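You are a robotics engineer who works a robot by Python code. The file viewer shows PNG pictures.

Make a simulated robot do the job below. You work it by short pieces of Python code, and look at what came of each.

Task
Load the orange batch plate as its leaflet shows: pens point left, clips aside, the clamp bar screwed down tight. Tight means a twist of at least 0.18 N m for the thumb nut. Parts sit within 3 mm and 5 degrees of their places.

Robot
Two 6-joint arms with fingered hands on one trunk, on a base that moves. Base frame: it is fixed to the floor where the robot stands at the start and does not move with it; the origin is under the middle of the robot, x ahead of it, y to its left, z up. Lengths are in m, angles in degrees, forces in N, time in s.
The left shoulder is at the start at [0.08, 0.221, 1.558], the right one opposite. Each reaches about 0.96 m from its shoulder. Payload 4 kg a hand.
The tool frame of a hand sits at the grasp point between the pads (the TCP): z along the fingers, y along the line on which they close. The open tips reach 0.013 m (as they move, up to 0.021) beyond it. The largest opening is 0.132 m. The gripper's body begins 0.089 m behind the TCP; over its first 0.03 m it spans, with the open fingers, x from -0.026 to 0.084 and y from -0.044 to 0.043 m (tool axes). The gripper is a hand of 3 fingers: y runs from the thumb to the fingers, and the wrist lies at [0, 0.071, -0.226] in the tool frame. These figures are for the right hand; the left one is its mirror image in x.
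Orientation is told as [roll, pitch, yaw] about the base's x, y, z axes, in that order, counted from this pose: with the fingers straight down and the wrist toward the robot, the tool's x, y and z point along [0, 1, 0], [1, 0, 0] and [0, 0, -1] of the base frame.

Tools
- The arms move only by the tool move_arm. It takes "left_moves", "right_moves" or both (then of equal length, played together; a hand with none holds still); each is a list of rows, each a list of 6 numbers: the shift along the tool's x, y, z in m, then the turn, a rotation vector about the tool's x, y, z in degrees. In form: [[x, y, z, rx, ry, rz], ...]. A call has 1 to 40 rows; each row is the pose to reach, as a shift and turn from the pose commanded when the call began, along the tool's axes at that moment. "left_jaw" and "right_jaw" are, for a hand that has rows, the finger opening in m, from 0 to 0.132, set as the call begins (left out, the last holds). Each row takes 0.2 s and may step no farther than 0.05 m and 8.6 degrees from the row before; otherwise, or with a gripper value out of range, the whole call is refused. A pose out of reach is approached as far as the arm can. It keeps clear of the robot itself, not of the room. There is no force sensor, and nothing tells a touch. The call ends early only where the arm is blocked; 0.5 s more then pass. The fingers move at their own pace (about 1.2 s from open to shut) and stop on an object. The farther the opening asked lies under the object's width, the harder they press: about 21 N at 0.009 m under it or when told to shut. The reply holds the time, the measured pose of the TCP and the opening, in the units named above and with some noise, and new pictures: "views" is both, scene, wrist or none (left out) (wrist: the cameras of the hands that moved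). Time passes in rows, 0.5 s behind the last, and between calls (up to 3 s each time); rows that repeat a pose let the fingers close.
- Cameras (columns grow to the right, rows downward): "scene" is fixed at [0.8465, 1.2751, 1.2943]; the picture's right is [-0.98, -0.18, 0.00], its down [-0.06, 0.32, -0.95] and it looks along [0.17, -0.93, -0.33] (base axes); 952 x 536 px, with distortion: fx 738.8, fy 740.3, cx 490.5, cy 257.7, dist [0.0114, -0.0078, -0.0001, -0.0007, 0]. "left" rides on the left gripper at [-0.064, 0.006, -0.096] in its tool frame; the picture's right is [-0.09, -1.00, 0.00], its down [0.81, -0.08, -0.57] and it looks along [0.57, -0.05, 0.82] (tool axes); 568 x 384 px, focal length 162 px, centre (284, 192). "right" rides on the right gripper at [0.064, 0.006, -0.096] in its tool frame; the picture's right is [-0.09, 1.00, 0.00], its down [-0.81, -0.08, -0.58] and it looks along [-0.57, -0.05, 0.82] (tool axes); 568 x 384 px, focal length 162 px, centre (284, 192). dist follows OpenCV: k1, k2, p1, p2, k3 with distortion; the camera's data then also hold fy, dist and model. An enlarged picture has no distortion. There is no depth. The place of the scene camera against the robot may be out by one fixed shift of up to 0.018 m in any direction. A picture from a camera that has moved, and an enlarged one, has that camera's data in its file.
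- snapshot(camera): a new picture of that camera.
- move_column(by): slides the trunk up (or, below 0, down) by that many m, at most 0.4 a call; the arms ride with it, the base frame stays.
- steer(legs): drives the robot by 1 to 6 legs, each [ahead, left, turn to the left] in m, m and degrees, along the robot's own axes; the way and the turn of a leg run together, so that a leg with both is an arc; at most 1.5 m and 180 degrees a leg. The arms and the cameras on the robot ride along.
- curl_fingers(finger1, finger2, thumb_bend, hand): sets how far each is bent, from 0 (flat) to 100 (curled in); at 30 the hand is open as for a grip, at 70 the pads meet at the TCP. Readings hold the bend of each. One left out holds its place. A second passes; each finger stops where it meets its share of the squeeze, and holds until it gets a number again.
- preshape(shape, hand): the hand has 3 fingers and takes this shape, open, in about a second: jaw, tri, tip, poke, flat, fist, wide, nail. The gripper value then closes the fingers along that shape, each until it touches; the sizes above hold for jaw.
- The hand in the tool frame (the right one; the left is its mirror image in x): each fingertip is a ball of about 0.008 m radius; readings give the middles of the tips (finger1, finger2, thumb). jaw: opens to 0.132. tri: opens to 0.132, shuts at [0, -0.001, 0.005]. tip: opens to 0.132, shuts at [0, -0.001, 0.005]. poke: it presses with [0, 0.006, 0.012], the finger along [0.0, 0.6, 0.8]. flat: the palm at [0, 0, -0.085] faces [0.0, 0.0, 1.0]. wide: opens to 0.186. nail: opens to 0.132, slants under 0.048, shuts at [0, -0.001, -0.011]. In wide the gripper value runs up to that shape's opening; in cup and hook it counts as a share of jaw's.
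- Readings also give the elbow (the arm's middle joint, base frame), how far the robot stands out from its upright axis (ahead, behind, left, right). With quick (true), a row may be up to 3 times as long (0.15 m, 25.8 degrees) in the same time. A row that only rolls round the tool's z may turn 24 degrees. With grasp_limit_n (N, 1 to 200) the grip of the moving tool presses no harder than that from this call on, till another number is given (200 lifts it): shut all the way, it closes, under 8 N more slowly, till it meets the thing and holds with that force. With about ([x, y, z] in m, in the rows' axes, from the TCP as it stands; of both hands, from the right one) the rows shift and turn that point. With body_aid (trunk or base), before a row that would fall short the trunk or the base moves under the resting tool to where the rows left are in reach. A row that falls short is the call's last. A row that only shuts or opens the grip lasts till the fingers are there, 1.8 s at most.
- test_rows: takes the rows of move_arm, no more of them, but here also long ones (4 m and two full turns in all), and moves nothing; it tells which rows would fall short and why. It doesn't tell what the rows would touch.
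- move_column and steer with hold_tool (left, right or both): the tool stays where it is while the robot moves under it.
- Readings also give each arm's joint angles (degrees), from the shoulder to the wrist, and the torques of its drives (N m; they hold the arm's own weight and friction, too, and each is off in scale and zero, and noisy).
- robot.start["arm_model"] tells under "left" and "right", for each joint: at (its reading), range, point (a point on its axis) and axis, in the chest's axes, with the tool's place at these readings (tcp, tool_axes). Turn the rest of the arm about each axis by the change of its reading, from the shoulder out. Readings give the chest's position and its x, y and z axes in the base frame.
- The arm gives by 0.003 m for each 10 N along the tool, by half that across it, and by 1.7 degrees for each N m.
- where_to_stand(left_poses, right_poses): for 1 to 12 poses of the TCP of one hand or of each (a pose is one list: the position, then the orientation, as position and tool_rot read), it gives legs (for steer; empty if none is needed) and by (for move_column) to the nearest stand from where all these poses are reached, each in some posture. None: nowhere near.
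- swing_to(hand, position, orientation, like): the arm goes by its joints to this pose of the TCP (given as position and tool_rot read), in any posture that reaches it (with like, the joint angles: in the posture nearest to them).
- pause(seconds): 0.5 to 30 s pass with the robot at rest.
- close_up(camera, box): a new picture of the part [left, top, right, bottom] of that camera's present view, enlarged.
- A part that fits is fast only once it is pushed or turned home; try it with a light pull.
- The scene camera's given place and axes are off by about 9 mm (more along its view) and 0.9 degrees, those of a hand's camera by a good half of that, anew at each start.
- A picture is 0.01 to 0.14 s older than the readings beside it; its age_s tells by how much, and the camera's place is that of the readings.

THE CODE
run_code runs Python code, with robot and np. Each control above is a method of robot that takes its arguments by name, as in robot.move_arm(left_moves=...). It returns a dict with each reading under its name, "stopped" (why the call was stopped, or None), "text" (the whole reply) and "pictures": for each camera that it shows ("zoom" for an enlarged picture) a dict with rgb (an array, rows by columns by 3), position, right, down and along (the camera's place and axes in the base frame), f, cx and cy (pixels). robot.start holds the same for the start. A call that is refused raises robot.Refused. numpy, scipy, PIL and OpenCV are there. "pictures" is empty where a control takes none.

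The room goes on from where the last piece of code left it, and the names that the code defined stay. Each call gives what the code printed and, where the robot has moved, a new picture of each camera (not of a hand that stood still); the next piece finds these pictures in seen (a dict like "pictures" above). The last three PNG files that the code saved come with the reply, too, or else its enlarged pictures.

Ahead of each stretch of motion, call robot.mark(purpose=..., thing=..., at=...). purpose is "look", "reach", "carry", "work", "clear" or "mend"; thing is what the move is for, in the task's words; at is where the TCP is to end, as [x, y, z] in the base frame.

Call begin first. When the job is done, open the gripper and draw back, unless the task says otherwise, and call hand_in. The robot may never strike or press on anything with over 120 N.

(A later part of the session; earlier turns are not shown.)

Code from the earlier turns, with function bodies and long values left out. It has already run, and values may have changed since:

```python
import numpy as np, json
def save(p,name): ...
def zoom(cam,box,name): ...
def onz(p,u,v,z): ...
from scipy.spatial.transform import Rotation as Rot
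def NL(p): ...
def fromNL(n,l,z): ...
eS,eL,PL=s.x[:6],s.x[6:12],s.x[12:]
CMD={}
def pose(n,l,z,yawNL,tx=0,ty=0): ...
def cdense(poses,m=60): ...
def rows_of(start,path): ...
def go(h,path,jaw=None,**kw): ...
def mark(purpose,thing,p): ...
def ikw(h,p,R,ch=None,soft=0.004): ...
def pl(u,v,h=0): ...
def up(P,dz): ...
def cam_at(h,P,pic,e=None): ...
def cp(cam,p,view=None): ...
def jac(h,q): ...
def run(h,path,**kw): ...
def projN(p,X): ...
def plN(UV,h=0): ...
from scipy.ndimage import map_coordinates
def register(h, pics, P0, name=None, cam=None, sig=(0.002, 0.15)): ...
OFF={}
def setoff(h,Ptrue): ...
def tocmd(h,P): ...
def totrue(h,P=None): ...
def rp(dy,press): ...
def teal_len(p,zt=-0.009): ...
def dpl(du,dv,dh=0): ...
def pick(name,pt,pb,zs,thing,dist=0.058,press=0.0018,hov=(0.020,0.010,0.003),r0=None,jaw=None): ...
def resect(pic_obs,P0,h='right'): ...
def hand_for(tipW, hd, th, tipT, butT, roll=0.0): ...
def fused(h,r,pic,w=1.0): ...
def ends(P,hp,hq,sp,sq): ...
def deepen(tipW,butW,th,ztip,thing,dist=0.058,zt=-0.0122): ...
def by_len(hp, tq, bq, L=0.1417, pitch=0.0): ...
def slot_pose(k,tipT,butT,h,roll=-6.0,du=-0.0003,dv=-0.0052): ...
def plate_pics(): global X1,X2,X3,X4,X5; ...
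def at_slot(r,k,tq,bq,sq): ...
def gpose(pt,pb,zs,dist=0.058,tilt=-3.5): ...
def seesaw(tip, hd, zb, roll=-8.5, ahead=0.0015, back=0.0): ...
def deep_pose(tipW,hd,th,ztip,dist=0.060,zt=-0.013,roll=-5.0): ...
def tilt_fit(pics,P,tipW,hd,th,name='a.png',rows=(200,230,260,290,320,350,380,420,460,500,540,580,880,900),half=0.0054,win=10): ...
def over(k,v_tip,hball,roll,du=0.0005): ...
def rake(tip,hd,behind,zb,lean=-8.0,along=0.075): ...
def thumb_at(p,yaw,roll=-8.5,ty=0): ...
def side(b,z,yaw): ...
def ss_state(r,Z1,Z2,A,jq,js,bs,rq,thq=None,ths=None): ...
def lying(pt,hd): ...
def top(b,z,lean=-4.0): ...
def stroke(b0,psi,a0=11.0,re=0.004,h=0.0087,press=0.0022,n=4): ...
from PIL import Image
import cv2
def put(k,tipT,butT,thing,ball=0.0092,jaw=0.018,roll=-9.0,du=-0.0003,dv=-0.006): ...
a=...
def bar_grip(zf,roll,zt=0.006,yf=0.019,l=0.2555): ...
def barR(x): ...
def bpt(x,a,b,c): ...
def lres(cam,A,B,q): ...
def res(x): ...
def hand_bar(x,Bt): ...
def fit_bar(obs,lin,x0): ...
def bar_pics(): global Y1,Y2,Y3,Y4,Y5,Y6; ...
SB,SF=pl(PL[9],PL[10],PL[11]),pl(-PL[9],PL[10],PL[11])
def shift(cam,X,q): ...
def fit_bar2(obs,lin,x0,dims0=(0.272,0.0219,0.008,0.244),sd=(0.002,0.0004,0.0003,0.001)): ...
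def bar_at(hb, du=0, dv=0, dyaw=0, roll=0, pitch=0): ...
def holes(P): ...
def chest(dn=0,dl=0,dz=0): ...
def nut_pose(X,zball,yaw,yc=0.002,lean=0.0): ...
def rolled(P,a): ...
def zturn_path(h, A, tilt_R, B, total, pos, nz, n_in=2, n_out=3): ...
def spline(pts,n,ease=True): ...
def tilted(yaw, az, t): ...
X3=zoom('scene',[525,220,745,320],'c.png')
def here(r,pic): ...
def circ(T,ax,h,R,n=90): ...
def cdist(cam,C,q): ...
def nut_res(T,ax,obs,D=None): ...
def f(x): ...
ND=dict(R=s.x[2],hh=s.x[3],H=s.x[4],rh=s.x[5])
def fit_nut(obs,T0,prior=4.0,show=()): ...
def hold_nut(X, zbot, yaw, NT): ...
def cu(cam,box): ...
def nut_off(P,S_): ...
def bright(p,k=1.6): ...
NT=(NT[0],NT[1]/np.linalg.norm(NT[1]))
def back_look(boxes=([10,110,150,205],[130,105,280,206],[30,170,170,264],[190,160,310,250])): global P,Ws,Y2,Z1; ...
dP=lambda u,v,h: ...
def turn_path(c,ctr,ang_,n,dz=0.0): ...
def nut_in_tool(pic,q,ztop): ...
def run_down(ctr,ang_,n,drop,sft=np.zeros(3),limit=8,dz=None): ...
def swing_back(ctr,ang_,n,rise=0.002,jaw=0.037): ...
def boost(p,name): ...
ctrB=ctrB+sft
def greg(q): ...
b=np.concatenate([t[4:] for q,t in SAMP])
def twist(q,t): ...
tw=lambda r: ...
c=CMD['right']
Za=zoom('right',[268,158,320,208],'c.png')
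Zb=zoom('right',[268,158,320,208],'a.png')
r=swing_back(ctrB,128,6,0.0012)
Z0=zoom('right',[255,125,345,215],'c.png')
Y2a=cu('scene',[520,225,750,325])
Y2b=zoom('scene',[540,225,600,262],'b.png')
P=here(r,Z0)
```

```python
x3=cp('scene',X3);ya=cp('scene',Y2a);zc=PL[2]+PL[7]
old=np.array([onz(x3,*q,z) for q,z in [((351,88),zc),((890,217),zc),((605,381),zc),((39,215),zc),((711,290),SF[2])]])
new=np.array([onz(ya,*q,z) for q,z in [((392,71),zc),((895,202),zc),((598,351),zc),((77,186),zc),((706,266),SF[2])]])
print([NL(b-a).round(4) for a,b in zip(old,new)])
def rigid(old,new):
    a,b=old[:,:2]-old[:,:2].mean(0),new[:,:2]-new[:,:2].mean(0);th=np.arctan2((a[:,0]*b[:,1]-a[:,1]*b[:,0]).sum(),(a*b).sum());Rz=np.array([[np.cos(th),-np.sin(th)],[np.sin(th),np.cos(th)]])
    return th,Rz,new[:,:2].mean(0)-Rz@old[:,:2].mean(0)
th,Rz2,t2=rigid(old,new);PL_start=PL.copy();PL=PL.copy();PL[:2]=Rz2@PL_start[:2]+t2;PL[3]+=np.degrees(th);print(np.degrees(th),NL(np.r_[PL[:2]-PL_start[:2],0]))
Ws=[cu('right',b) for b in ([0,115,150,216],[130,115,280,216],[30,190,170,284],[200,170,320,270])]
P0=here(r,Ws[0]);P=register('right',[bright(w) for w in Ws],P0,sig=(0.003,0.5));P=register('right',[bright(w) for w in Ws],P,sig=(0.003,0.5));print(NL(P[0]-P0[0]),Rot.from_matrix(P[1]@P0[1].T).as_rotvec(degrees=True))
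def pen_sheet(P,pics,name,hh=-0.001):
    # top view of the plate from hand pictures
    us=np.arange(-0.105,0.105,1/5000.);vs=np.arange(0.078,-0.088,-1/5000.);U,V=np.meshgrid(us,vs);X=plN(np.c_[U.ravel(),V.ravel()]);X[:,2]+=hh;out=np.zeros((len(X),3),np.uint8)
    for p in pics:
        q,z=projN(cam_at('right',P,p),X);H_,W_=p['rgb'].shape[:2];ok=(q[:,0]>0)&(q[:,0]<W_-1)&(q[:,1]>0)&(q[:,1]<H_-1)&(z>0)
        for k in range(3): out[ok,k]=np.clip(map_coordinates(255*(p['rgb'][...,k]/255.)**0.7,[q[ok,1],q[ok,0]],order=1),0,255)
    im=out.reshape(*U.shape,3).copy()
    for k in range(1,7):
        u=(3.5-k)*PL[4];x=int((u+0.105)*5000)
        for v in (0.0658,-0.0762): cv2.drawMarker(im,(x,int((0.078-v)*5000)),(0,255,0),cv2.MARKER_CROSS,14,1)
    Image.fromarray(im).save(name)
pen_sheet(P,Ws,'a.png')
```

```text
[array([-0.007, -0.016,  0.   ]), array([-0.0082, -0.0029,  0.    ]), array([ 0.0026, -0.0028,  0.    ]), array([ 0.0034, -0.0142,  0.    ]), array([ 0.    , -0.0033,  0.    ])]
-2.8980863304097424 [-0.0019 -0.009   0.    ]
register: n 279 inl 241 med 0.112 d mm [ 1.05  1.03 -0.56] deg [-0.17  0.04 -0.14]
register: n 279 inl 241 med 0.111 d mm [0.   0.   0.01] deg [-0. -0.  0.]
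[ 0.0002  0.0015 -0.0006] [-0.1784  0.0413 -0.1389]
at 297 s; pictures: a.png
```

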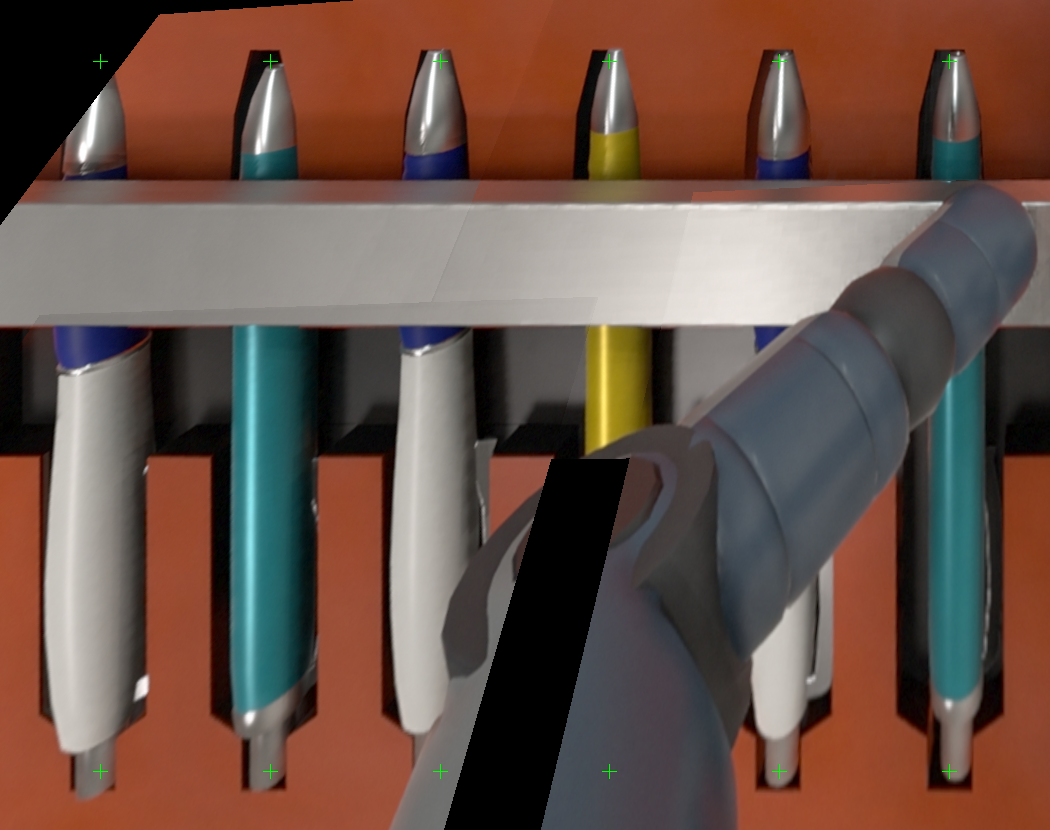

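```python
SB,SF=pl(PL[9],PL[10],PL[11]),pl(-PL[9],PL[10],PL[11]);X=nut_in_tool(Z0,(252,313),0.9152);print(NL(SB),NL(P[0]))
setoff('right',P);c=CMD['right']
G=nut_pose(SB,0.9112,2,yc=0.0015,lean=-2.5);Gc=tocmd('right',G);print(NL(Gc[0]-c[0])*1e3,ikw('right',*Gc))
mark('work','thumb nut',G[0])
r=run('right',[(c[0]+(Gc[0]-c[0])*0.15+[0,0,0.002],cdense([c,Gc],3)[1][1]),up(Gc,0.001),Gc],views='wrist');tw(r)
Z0=zoom('right',[255,125,345,215],'a.png');Y2b=zoom('scene',[540,225,600,262],'b.png');boost(Y2b,'b.png')
P=here(r,Z0);print([NL(P[0]+P[1]@np.array(t)) for t in r['right_fingertips']])
```

```text
nut in tool [-13.   -0.4  -0.7] world [0.7012 0.6445 0.9152]
[0.7014 0.6446 0.9088] [0.6992 0.6589 0.9141]
[  0.4947 -14.3426   1.2357] [ -48.379    34.3807    0.       40.3788   26.8546 -101.3601   44.8539]
t 297.9 stopped None right [0.7013 0.6441 0.9149] rot [0.4, -2.5, -34.3] w 0.0364 q [-48.7, 33.7, 0.0, 41.8, 27.1, -101.6, 45.5] trunk 0.029
   err tool [ 1.6 -1.2  0.4] [-0.08  0.13  0.06]
force [ 0.2  0.1 -0.2] twist -0.02 +- 0.04 dt [ 0.    0.02  0.02 -0.03]
[array([0.7257, 0.6571, 0.9101]), array([0.7272, 0.6334, 0.91  ]), array([0.6737, 0.6432, 0.9093])]
at 298 s; pictures: scene, right, a.png, b.png
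```

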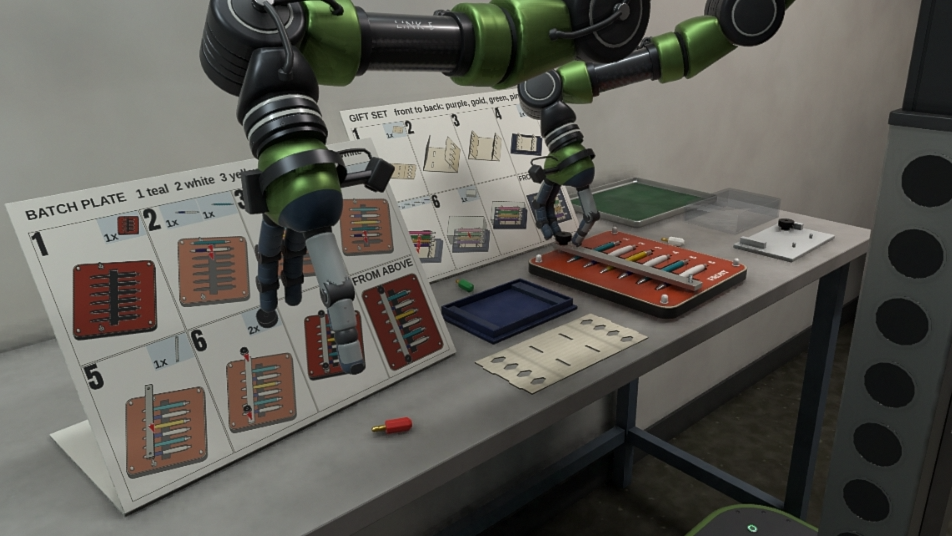

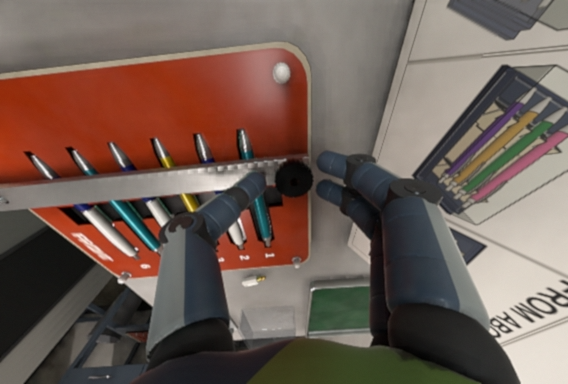

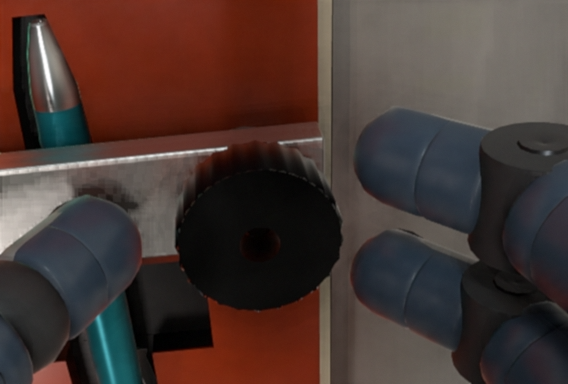

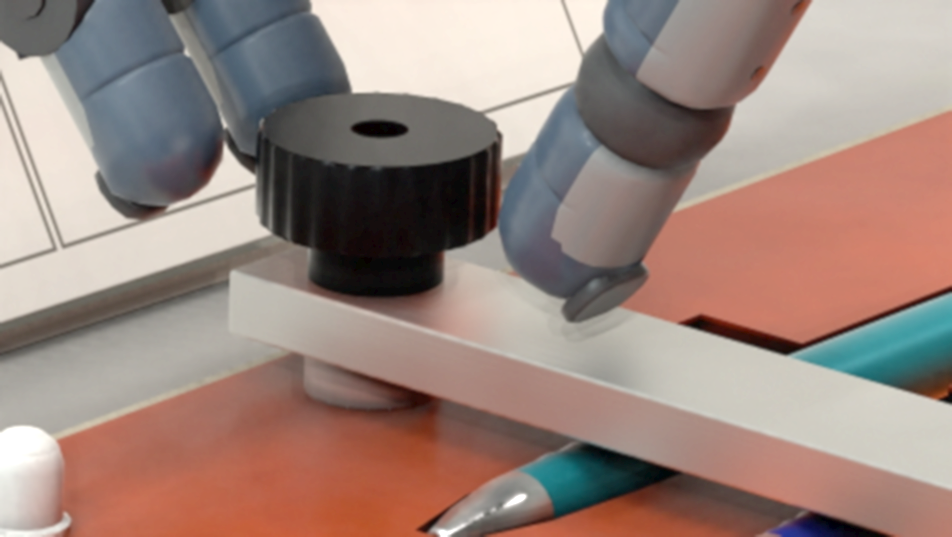

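```python
X=nut_in_tool(Z0,(260,243),0.9152);c=CMD['right'];c=(c[0]+c[1]@np.array([0.0008,0,-0.0005]),c[1]);ctrB=c[0]+c[1]@np.array([0.0,0.0017,0.004])
r=go('right',[c],jaw=0.0,grasp_limit_n=12);tw(r);Za=cu('right',[268,158,320,208]);rG=r
r=run('right',turn_path(CMD['right'],ctrB,40,4,-0.0001),views='wrist');print(r['right_joint torques'],r['right_fingertips']);tw(r)
Zb=cu('right',[268,158,320,208]);Y2a=zoom('scene',[520,225,750,325],'b.png')
def pair(Za,Zb,name='a.png'):
    f=lambda p:(255*np.clip(cv2.GaussianBlur(p['rgb'],(0,0),1.0)/np.percentile(p['rgb'],97),0,1)**0.55).astype(np.uint8);Image.fromarray(np.hstack([f(Za),f(Zb)])).save(name)
pair(Za,Zb)
```

```text
nut in tool [ 1.2  1.9 -0.3] world [0.702  0.6456 0.9152]
t 299.5 stopped None right [0.7017 0.6445 0.9147] rot [0.4, -2.5, -34.3] w 0.0175 q [-48.7, 33.8, 0.0, 41.6, 27.0, -101.5, 45.4] trunk 0.029
   err tool [ 1.2 -0.8  1.1] [-0.08  0.13  0.06]
force [-0.7  0.7 -1.9] twist 0.02 +- 0.04 dt [ 0.83 -0.12 -0.09  0.08]
t 301.3 stopped None right [0.7004 0.6464 0.9146] rot [0.4, -2.6, -74.0] w 0.0175 q [-47.2, 25.0, 0.0, 56.3, 37.3, -85.9, 80.1] trunk 0.029
   err tool [-0.1 -3.2  1. ] [-0.18  0.14 -0.24]
[0.3, 19.47, -0.29, 8.03, 0.39, 0.07, -0.26] [[0.0124, 0.0161, 0.005], [-0.012, 0.0159, 0.0051], [-0.0002, -0.0176, 0.0043]]
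force [ 0.5  0.5 -1. ] twist -0.04 +- 0.04 dt [ 0.35 -0.04  0.08 -0.08]
at 301 s; pictures: scene, right, b.png, a.png
```

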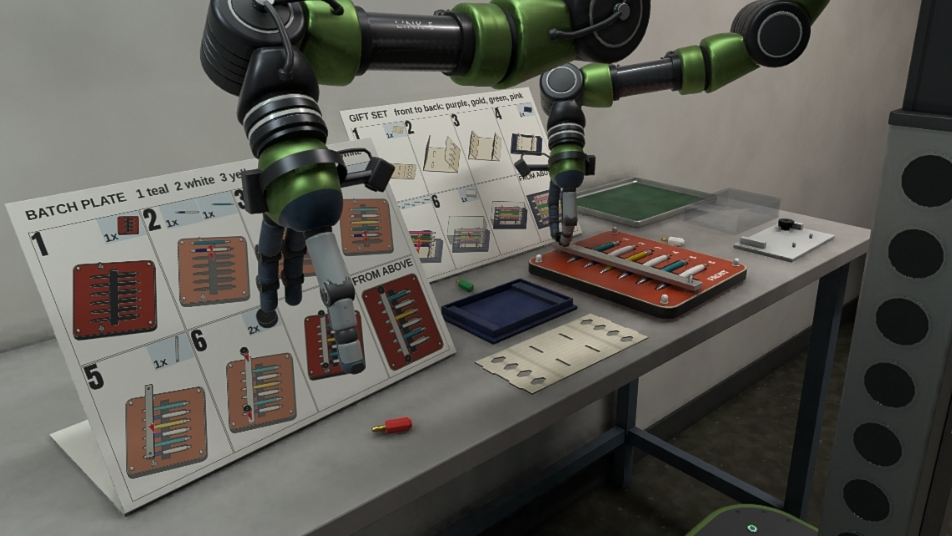

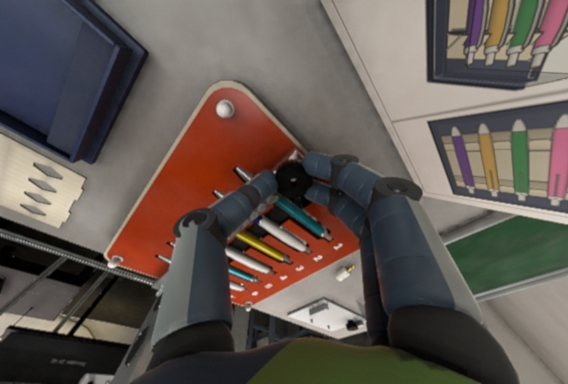

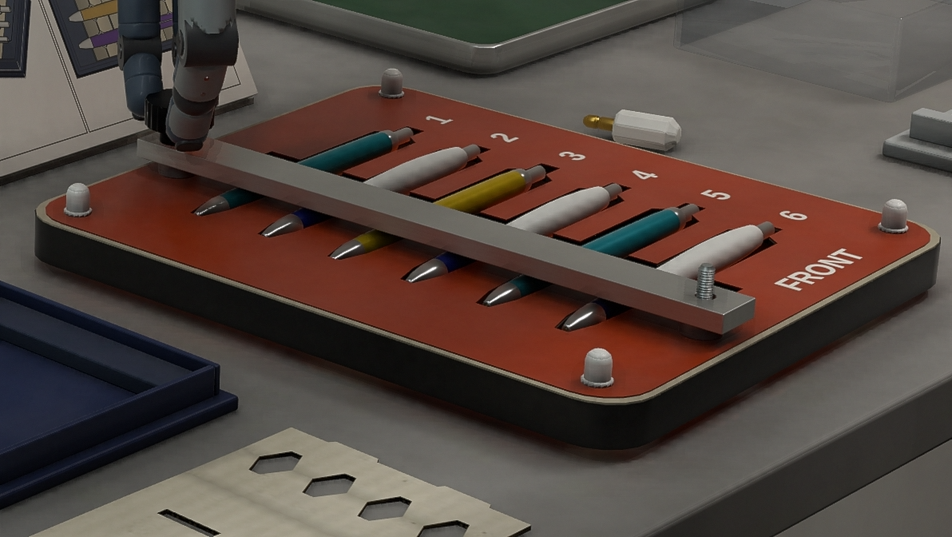

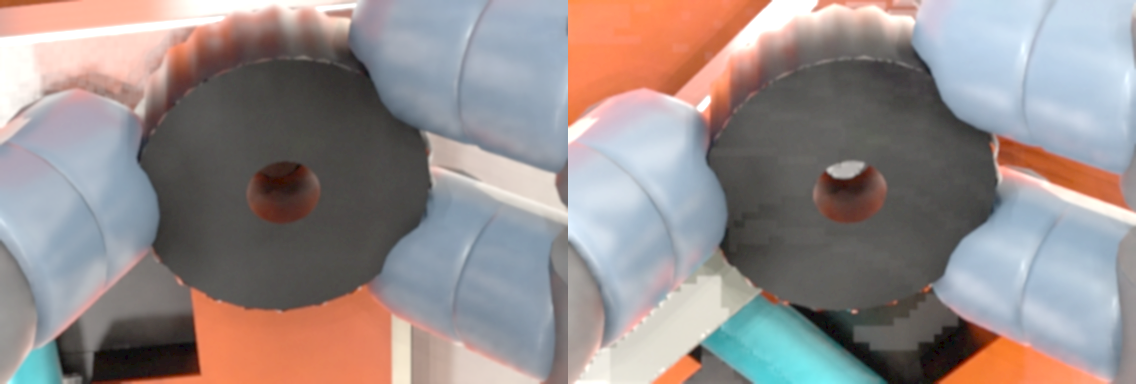

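```python
for i in range(2):
    r=run('right',turn_path(CMD['right'],ctrB,40,3,-0.0001),views='wrist');print(r['right_joint torques'],r['right_fingertips'])
    if tw(r)>0.15: break
Zb=cu('right',[268,158,320,208]);Y2a=zoom('scene',[520,225,750,325],'b.png');pair(Za,Zb);Y2b=zoom('scene',[540,225,600,262],'c.png');boost(Y2b,'c.png')
```

```text
t 302.6 stopped None right [0.7033 0.6458 0.9158] rot [0.5, -2.3, -114.4] w 0.0173 q [-48.3, 17.3, 0.0, 67.9, 33.0, -64.4, 116.7] trunk 0.029
   err tool [-0.5 -0.7 -0.2] [0.12 0.23 0.16]
[-0.08, 18.41, -0.26, 10.25, 0.48, 0.64, -0.19] [[0.0124, 0.0161, 0.005], [-0.012, 0.0159, 0.0051], [-0.0002, -0.0176, 0.0043]]
force [ 0.9 -1.3 -0.3] twist 0.10 +- 0.04 dt [-0.03  0.14  0.38 -0.01]
t 303.8 stopped None right [0.7045 0.6439 0.915 ] rot [0.5, -2.4, -154.1] w 0.0175 q [-52.5, 13.9, 0.0, 72.5, 7.7, -49.3, 166.7] trunk 0.029
   err tool [-0.2  1.4  0.6] [ 0.02  0.24 -0.14]
[-0.62, 17.57, -0.14, 9.96, 0.18, 1.4, -0.08] [[0.0124, 0.0161, 0.005], [-0.0123, 0.0175, 0.0055], [-0.0006, -0.0164, 0.0039]]
force [ 0.1 -4.1  0.4] twist 0.14 +- 0.05 dt [-0.57  0.12  0.92  0.1 ]
at 304 s; pictures: scene, right, b.png, a.png, c.png
```

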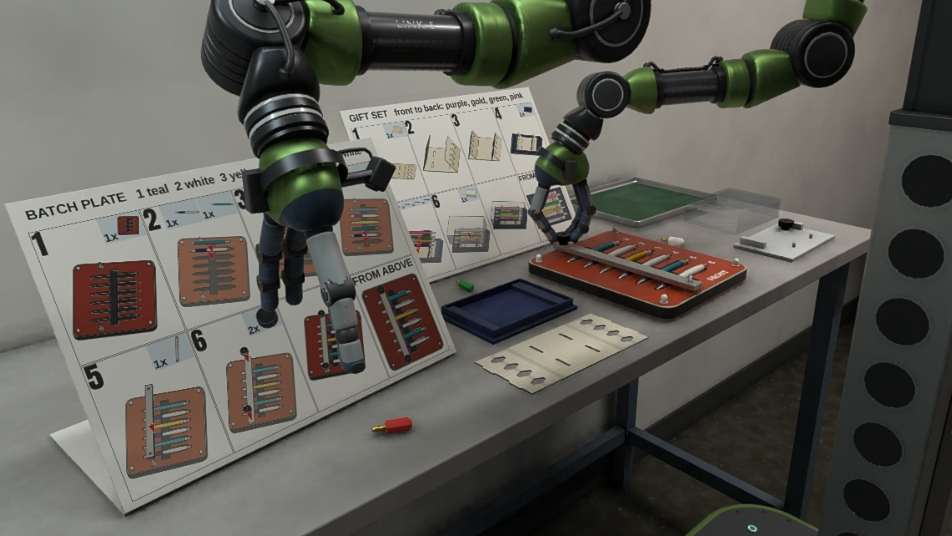

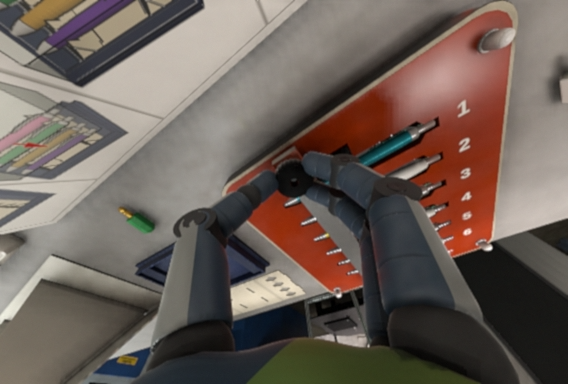

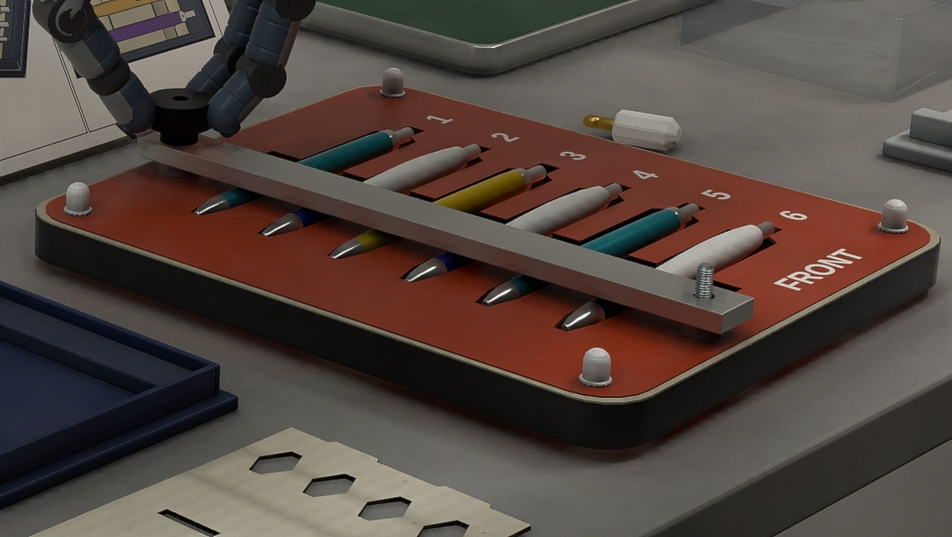

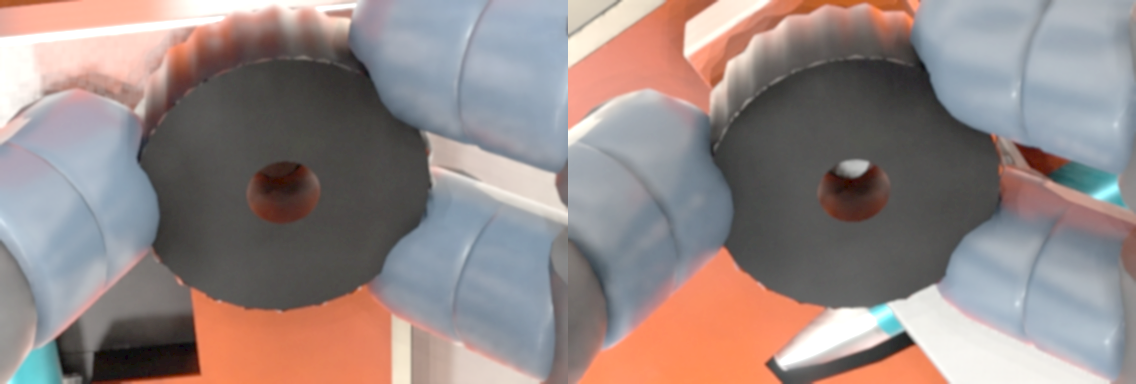

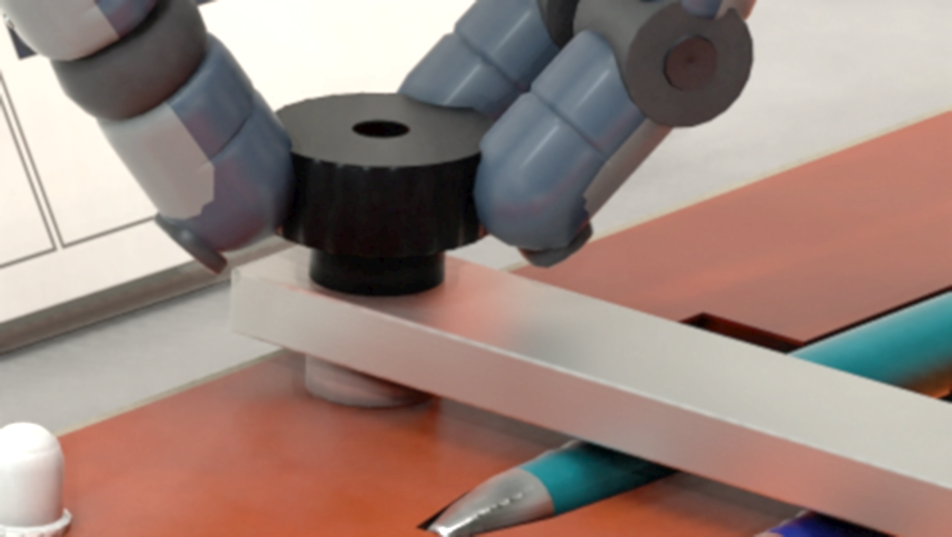

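```python
c=CMD['right'];sft=fromNL(-0.0005,-0.0005,0);ctrB=ctrB+sft;c=(c[0]+sft,c[1])
bk_=turn_path(up(c,0.002),ctrB,-70,4);bk_[-1]=up(bk_[-1],-0.0018)
r=run('right',[up(c,0.001)]+bk_,jaw=0.036);tw(r)
r=go('right',[CMD['right']],jaw=0.0,grasp_limit_n=200);print(r['right_joint torques'],r['right_fingertips']);tw(r);rG=r;Za=cu('right',[268,158,320,208])
r=run('right',turn_path(CMD['right'],ctrB,12,2),views='wrist');print(r['right_joint torques'],r['right_fingertips']);tw(r)
Zb=cu('right',[268,158,320,208]);Y2a=zoom('scene',[520,225,750,325],'b.png');pair(Za,Zb)
```

```text
t 306.2 stopped None right [0.7013 0.6448 0.9161] rot [0.2, -2.6, -84.5] w 0.0365 q [-47.0, 23.0, 0.0, 59.5, 38.0, -80.7, 88.9] trunk 0.029
   err tool [-0.6 -1.3 -0.4] [-0.18 -0.08  0.26]
force [ 0.2 -0.  -1.1] twist -0.03 +- 0.04 dt [ 0.1   0.08  0.02 -0.04]
t 308.3 stopped None right [0.7013 0.645  0.9158] rot [0.2, -2.6, -84.4] w 0.019 q [-47.0, 23.0, 0.0, 59.4, 38.0, -80.7, 88.8] trunk 0.029
   err tool [-0.5 -1.5 -0.1] [-0.18 -0.07  0.16]
[0.4, 16.93, 0.17, 7.38, 0.47, -0.3, 0.02] [[0.0116, 0.0165, 0.0053], [-0.0114, 0.0162, 0.0053], [-0.0003, -0.0171, 0.0034]]
force [-1.7  0.6 -2.2] twist 0.05 +- 0.04 dt [ 0.45  0.04 -0.35  0.2 ]
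t 309.4 stopped None right [0.7014 0.6454 0.9158] rot [0.5, -2.5, -95.9] w 0.019 q [-47.4, 20.4, 0.0, 63.3, 37.1, -74.4, 99.0] trunk 0.029
   err tool [-0.9 -1.5 -0.1] [-0.08  0.25 -0.34]
[-1.3, 15.52, -0.1, 7.92, 1.16, -0.44, 0.37] [[0.0116, 0.0165, 0.0053], [-0.0114, 0.0162, 0.0053], [-0.0003, -0.0171, 0.0034]]
force [-3.7 -1.9 -1.3] twist 0.25 +- 0.04 dt [-1.25  0.75 -0.57  0.55]
at 309 s; pictures: scene, right, b.png, a.png
```

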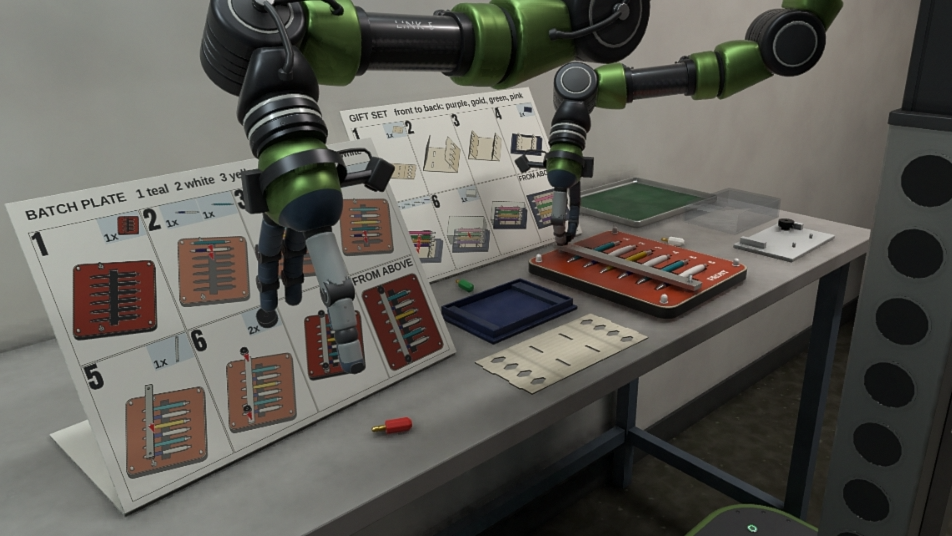

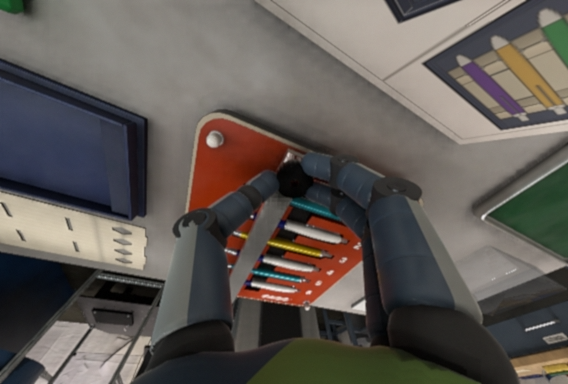

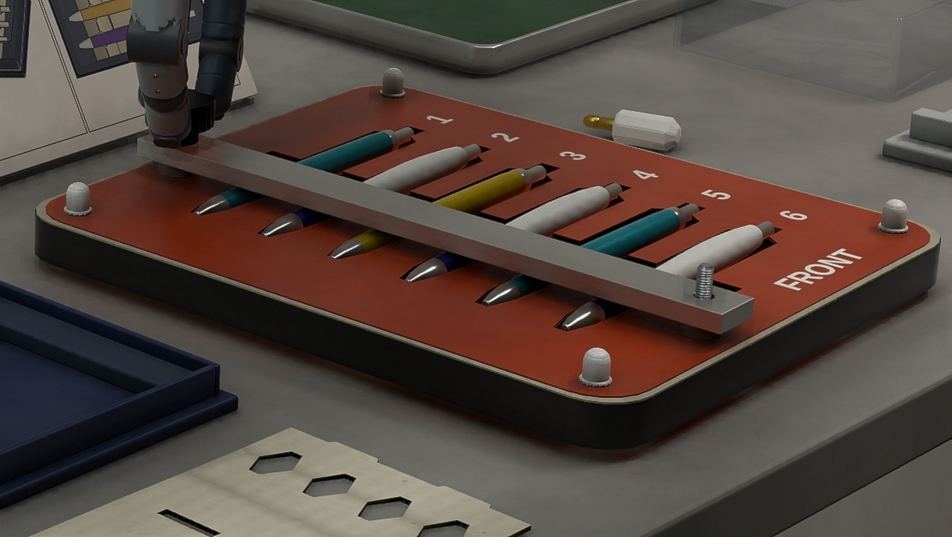

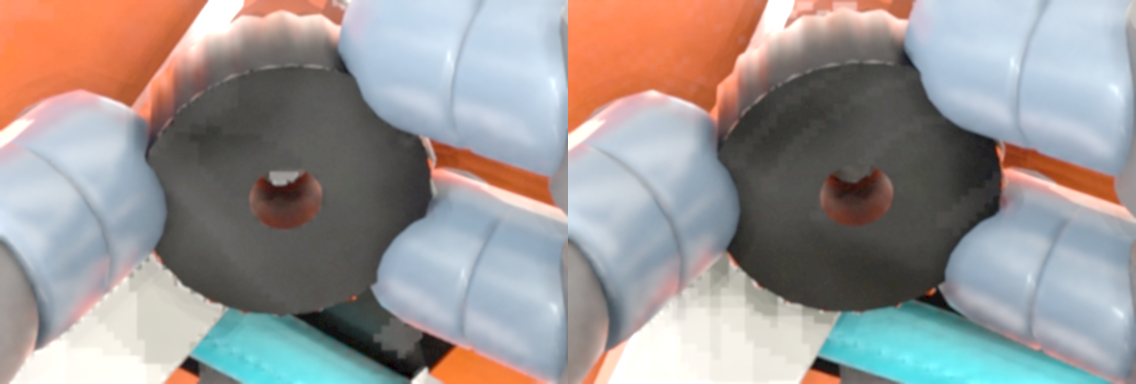

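```python
Za=Zb
r=run('right',turn_path(CMD['right'],ctrB,14,2),views='wrist');print(r['right_joint torques'],r['right_fingertips']);tw(r)
Zb=cu('right',[268,158,320,208]);Y2a=zoom('scene',[520,225,750,325],'b.png');pair(Za,Zb)
```

```text
t 310.4 stopped None right [0.703  0.6464 0.9159] rot [0.2, -2.2, -109.7] w 0.0189 q [-48.0, 18.3, 0.0, 66.4, 34.6, -66.9, 112.0] trunk 0.029
   err tool [ 0.1 -1.8 -0.2] [ 0.22 -0.05 -0.54]
[-1.4, 16.73, 0.09, 8.57, 1.2, 0.27, 0.22] [[0.0122, 0.0149, 0.0048], [-0.0114, 0.0162, 0.0053], [-0.0003, -0.0171, 0.0034]]
force [-1.8 -2.8 -0.8] twist 0.28 +- 0.04 dt [-1.35  0.83  0.04  0.4 ]
at 310 s; pictures: scene, right, b.png, a.png
```

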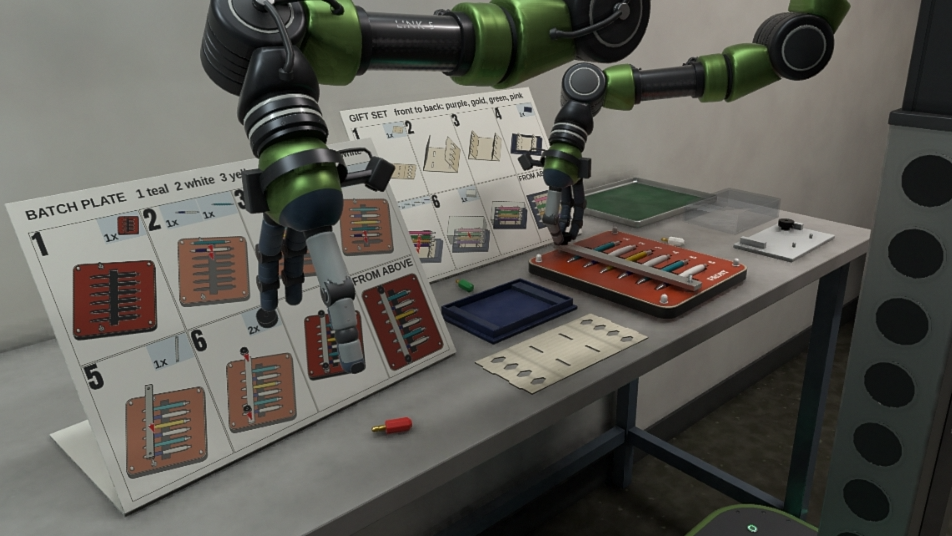

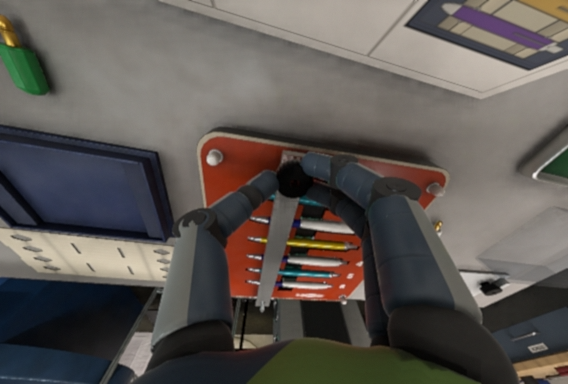

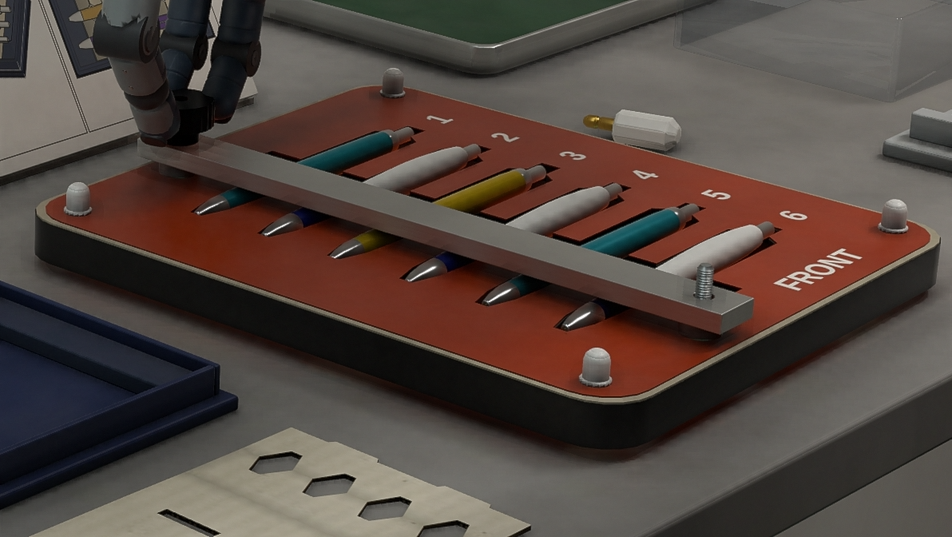

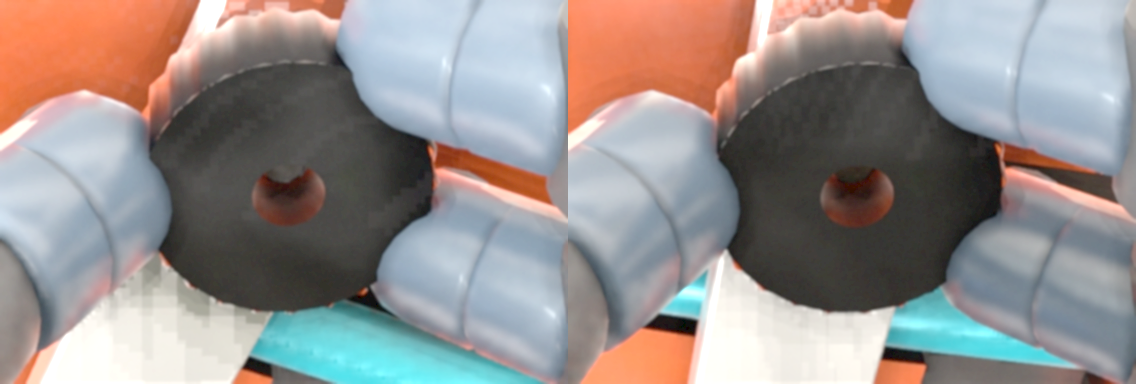

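```python
import inspect
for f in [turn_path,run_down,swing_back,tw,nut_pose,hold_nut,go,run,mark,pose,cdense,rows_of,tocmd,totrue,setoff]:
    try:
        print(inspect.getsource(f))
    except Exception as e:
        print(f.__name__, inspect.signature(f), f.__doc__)
print(r['text'][:1500])
print(OFF, CMD, ctrB)
```

```text
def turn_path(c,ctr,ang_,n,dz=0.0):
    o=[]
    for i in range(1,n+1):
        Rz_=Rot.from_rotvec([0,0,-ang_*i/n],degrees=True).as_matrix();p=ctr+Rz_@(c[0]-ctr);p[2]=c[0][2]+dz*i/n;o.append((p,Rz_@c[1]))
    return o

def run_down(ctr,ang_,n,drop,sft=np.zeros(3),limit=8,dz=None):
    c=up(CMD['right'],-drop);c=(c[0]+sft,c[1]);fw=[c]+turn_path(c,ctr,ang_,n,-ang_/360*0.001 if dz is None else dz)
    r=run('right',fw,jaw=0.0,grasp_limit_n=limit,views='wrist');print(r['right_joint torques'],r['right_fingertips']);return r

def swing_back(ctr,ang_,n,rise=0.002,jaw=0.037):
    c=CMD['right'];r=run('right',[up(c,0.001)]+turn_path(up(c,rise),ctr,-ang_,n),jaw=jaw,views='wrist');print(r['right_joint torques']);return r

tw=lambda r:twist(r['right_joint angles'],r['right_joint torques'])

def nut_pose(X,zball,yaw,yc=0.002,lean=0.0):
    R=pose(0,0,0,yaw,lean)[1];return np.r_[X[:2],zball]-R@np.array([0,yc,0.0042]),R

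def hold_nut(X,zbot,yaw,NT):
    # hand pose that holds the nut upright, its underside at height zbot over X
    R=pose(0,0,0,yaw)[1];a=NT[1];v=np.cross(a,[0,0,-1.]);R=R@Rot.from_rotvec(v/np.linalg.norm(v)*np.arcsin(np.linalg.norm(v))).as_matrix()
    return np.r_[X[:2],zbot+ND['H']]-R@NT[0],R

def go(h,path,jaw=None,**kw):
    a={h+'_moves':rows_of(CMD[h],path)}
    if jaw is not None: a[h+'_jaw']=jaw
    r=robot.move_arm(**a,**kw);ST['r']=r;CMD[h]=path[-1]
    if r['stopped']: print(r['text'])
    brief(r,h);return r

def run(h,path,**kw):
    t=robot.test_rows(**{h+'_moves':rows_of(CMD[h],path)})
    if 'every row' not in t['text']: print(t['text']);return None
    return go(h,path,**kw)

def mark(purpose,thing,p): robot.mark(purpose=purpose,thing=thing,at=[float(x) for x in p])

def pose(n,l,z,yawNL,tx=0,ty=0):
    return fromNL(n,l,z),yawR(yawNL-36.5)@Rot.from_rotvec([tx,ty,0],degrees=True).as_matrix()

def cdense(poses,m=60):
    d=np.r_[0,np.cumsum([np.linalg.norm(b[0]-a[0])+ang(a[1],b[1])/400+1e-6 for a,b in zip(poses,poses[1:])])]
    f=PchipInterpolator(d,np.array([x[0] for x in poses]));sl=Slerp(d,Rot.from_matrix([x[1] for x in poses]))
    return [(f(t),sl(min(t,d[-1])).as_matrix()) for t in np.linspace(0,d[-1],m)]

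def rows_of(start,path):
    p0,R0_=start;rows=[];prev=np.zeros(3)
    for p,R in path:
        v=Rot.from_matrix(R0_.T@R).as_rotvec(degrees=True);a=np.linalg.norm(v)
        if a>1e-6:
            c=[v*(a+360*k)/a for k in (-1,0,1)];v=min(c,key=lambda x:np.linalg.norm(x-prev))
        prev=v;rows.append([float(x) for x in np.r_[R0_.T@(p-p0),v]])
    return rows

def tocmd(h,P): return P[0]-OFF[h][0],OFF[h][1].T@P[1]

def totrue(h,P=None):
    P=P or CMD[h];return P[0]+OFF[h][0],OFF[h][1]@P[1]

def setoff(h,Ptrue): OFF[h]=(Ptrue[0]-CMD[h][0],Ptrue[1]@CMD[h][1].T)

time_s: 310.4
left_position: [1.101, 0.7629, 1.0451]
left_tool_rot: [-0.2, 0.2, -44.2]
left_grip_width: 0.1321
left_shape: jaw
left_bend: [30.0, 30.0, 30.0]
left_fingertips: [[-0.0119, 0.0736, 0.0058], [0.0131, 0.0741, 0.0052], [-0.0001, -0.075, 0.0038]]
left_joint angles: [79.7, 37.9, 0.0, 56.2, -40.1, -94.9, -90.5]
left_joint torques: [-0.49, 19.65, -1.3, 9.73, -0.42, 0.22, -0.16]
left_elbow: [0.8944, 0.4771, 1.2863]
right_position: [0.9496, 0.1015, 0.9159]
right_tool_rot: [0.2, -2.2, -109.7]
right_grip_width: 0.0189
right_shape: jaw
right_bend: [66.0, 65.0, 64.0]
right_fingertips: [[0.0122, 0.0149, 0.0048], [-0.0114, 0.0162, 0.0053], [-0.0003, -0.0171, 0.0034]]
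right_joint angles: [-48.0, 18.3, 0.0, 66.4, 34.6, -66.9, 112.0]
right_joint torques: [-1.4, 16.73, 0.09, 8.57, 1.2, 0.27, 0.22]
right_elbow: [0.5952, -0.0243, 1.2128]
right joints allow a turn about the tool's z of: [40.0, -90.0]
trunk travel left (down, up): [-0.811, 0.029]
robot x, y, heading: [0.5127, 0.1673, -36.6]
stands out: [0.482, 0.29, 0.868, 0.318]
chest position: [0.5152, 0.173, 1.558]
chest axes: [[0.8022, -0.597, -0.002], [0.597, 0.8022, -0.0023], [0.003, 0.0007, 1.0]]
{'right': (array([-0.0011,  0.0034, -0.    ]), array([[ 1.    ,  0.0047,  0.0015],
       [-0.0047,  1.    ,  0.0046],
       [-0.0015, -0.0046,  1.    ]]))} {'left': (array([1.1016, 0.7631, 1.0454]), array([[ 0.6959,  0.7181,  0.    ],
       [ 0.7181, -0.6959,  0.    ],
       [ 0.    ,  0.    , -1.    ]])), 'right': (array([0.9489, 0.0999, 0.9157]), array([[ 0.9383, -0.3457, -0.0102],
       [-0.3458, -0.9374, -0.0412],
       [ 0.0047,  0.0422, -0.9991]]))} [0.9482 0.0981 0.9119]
at 310 s; pictures: none, as the robot has not moved
```

```python
a=robot.snapshot('scene');b=robot.close_up('scene',[520,200,750,330]);c=robot.close_up('right',[235,110,365,230])
from PIL import Image
Image.fromarray(a['pictures']['scene']['rgb']).save('s.png');Image.fromarray(b['pictures']['zoom']['rgb']).save('z.png');Image.fromarray(c['pictures']['zoom']['rgb']).save('h.png')
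print(tw(r))
```

```text
Traceback (most recent call last):
  File "code297", line 1, in <module>
    a=robot.snapshot('scene');b=robot.close_up('scene',[520,200,750,330]);c=robot.close_up('right',[235,110,365,230])
TypeError: Robot.__getattr__.<locals>.call() takes 0 positional arguments but 1 was given
at 310 s; pictures: none, as the robot has not moved
```

```python
print(PL,SB,SF,ND,NT)
save(robot.snapshot(camera='scene')['pictures']['scene'],'s.png');Zs=zoom('scene',[520,200,750,330],'z.png');Zh=zoom('right',[235,110,365,230],'h.png')
print(tw(r))
```

```text
[  0.8273   0.1423   0.8828 -34.9319   0.034    0.013    0.0069   0.0108   0.1108   0.122    0.0349   0.0261] [0.9472 0.101  0.9088] [0.7472 0.2407 0.9088] {'R': np.float64(0.01364544020572267), 'hh': np.float64(0.0109722742599138), 'H': np.float64(0.01833224038464511), 'rh': np.float64(0.007321702488988634)} (array([-0.0004,  0.0017, -0.0016]), array([ 0.005 ,  0.085 , -0.9964]))
force [-1.8 -2.8 -0.8] twist 0.28 +- 0.04 dt [-1.35  0.83  0.04  0.4 ]
0.284195686978887
at 310 s; pictures: s.png, z.png, h.png
```

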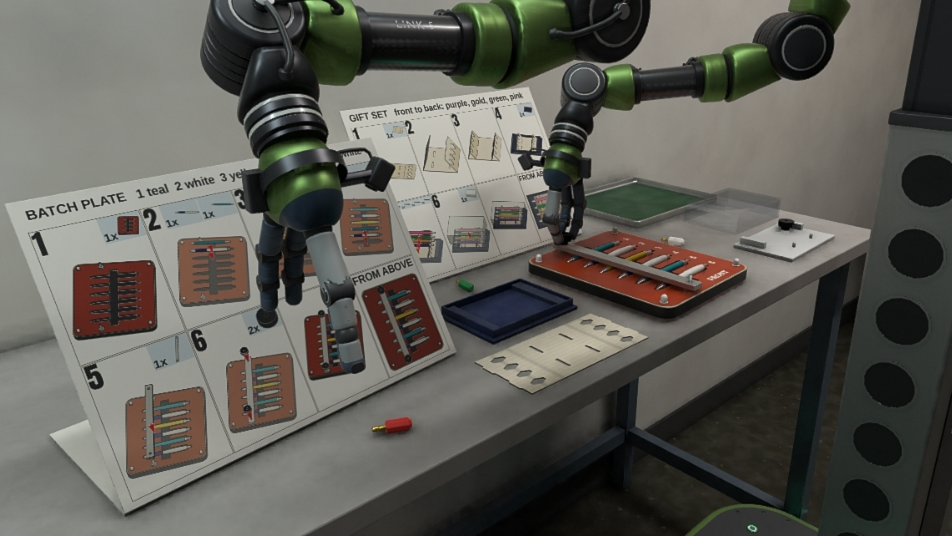

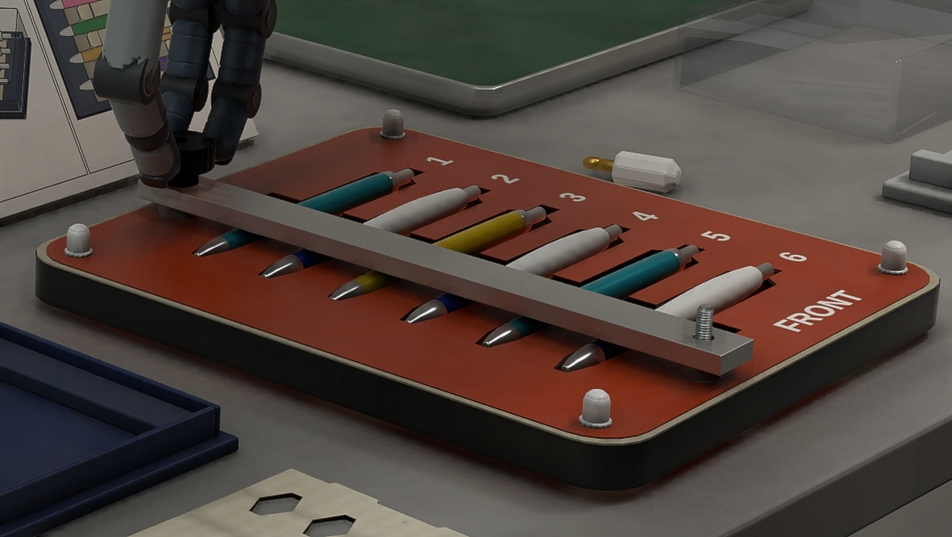

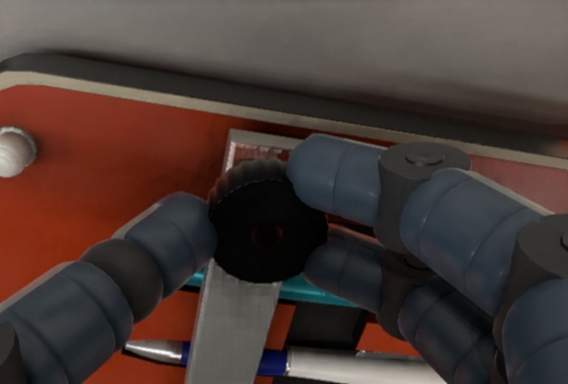

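```python
Ka=cu('right',[268,158,320,208]);Sa=cu('scene',[520,225,750,325])
c=CMD['right'];pth=turn_path(c,ctrB,12,4,0)
mark('work','back thumb nut',pth[-1][0])
r=run('right',pth,jaw=0.0,grasp_limit_n=200)
print(r['right_joint torques'],r['right_fingertips']);tw(r)
Kb=cu('right',[268,158,320,208]);Sb=cu('scene',[520,225,750,325]);pair(Ka,Kb,'a.png')
d=np.abs(Sa['rgb'].astype(int)-Sb['rgb'].astype(int)).sum(2);Image.fromarray(np.clip(d*2,0,255).astype(np.uint8)).save('d.png')
```

```text
t 311.8 stopped None right [0.7041 0.6463 0.9163] rot [0.2, -2.5, -121.8] w 0.0189 q [-48.9, 16.6, 0.0, 68.9, 29.9, -60.7, 125.0] trunk 0.029
   err tool [ 0.5 -1.4 -0.6] [-0.08 -0.05 -0.44]
[-1.65, 17.02, -0.35, 9.47, 1.2, 0.29, 0.46] [[0.0122, 0.0149, 0.0048], [-0.0121, 0.0176, 0.0051], [-0.0003, -0.0171, 0.0034]]
force [-3.1 -2.4  0.1] twist 0.44 +- 0.04 dt [-1.6   0.9  -0.02  0.64]
at 312 s; pictures: scene, right, a.png, d.png
```

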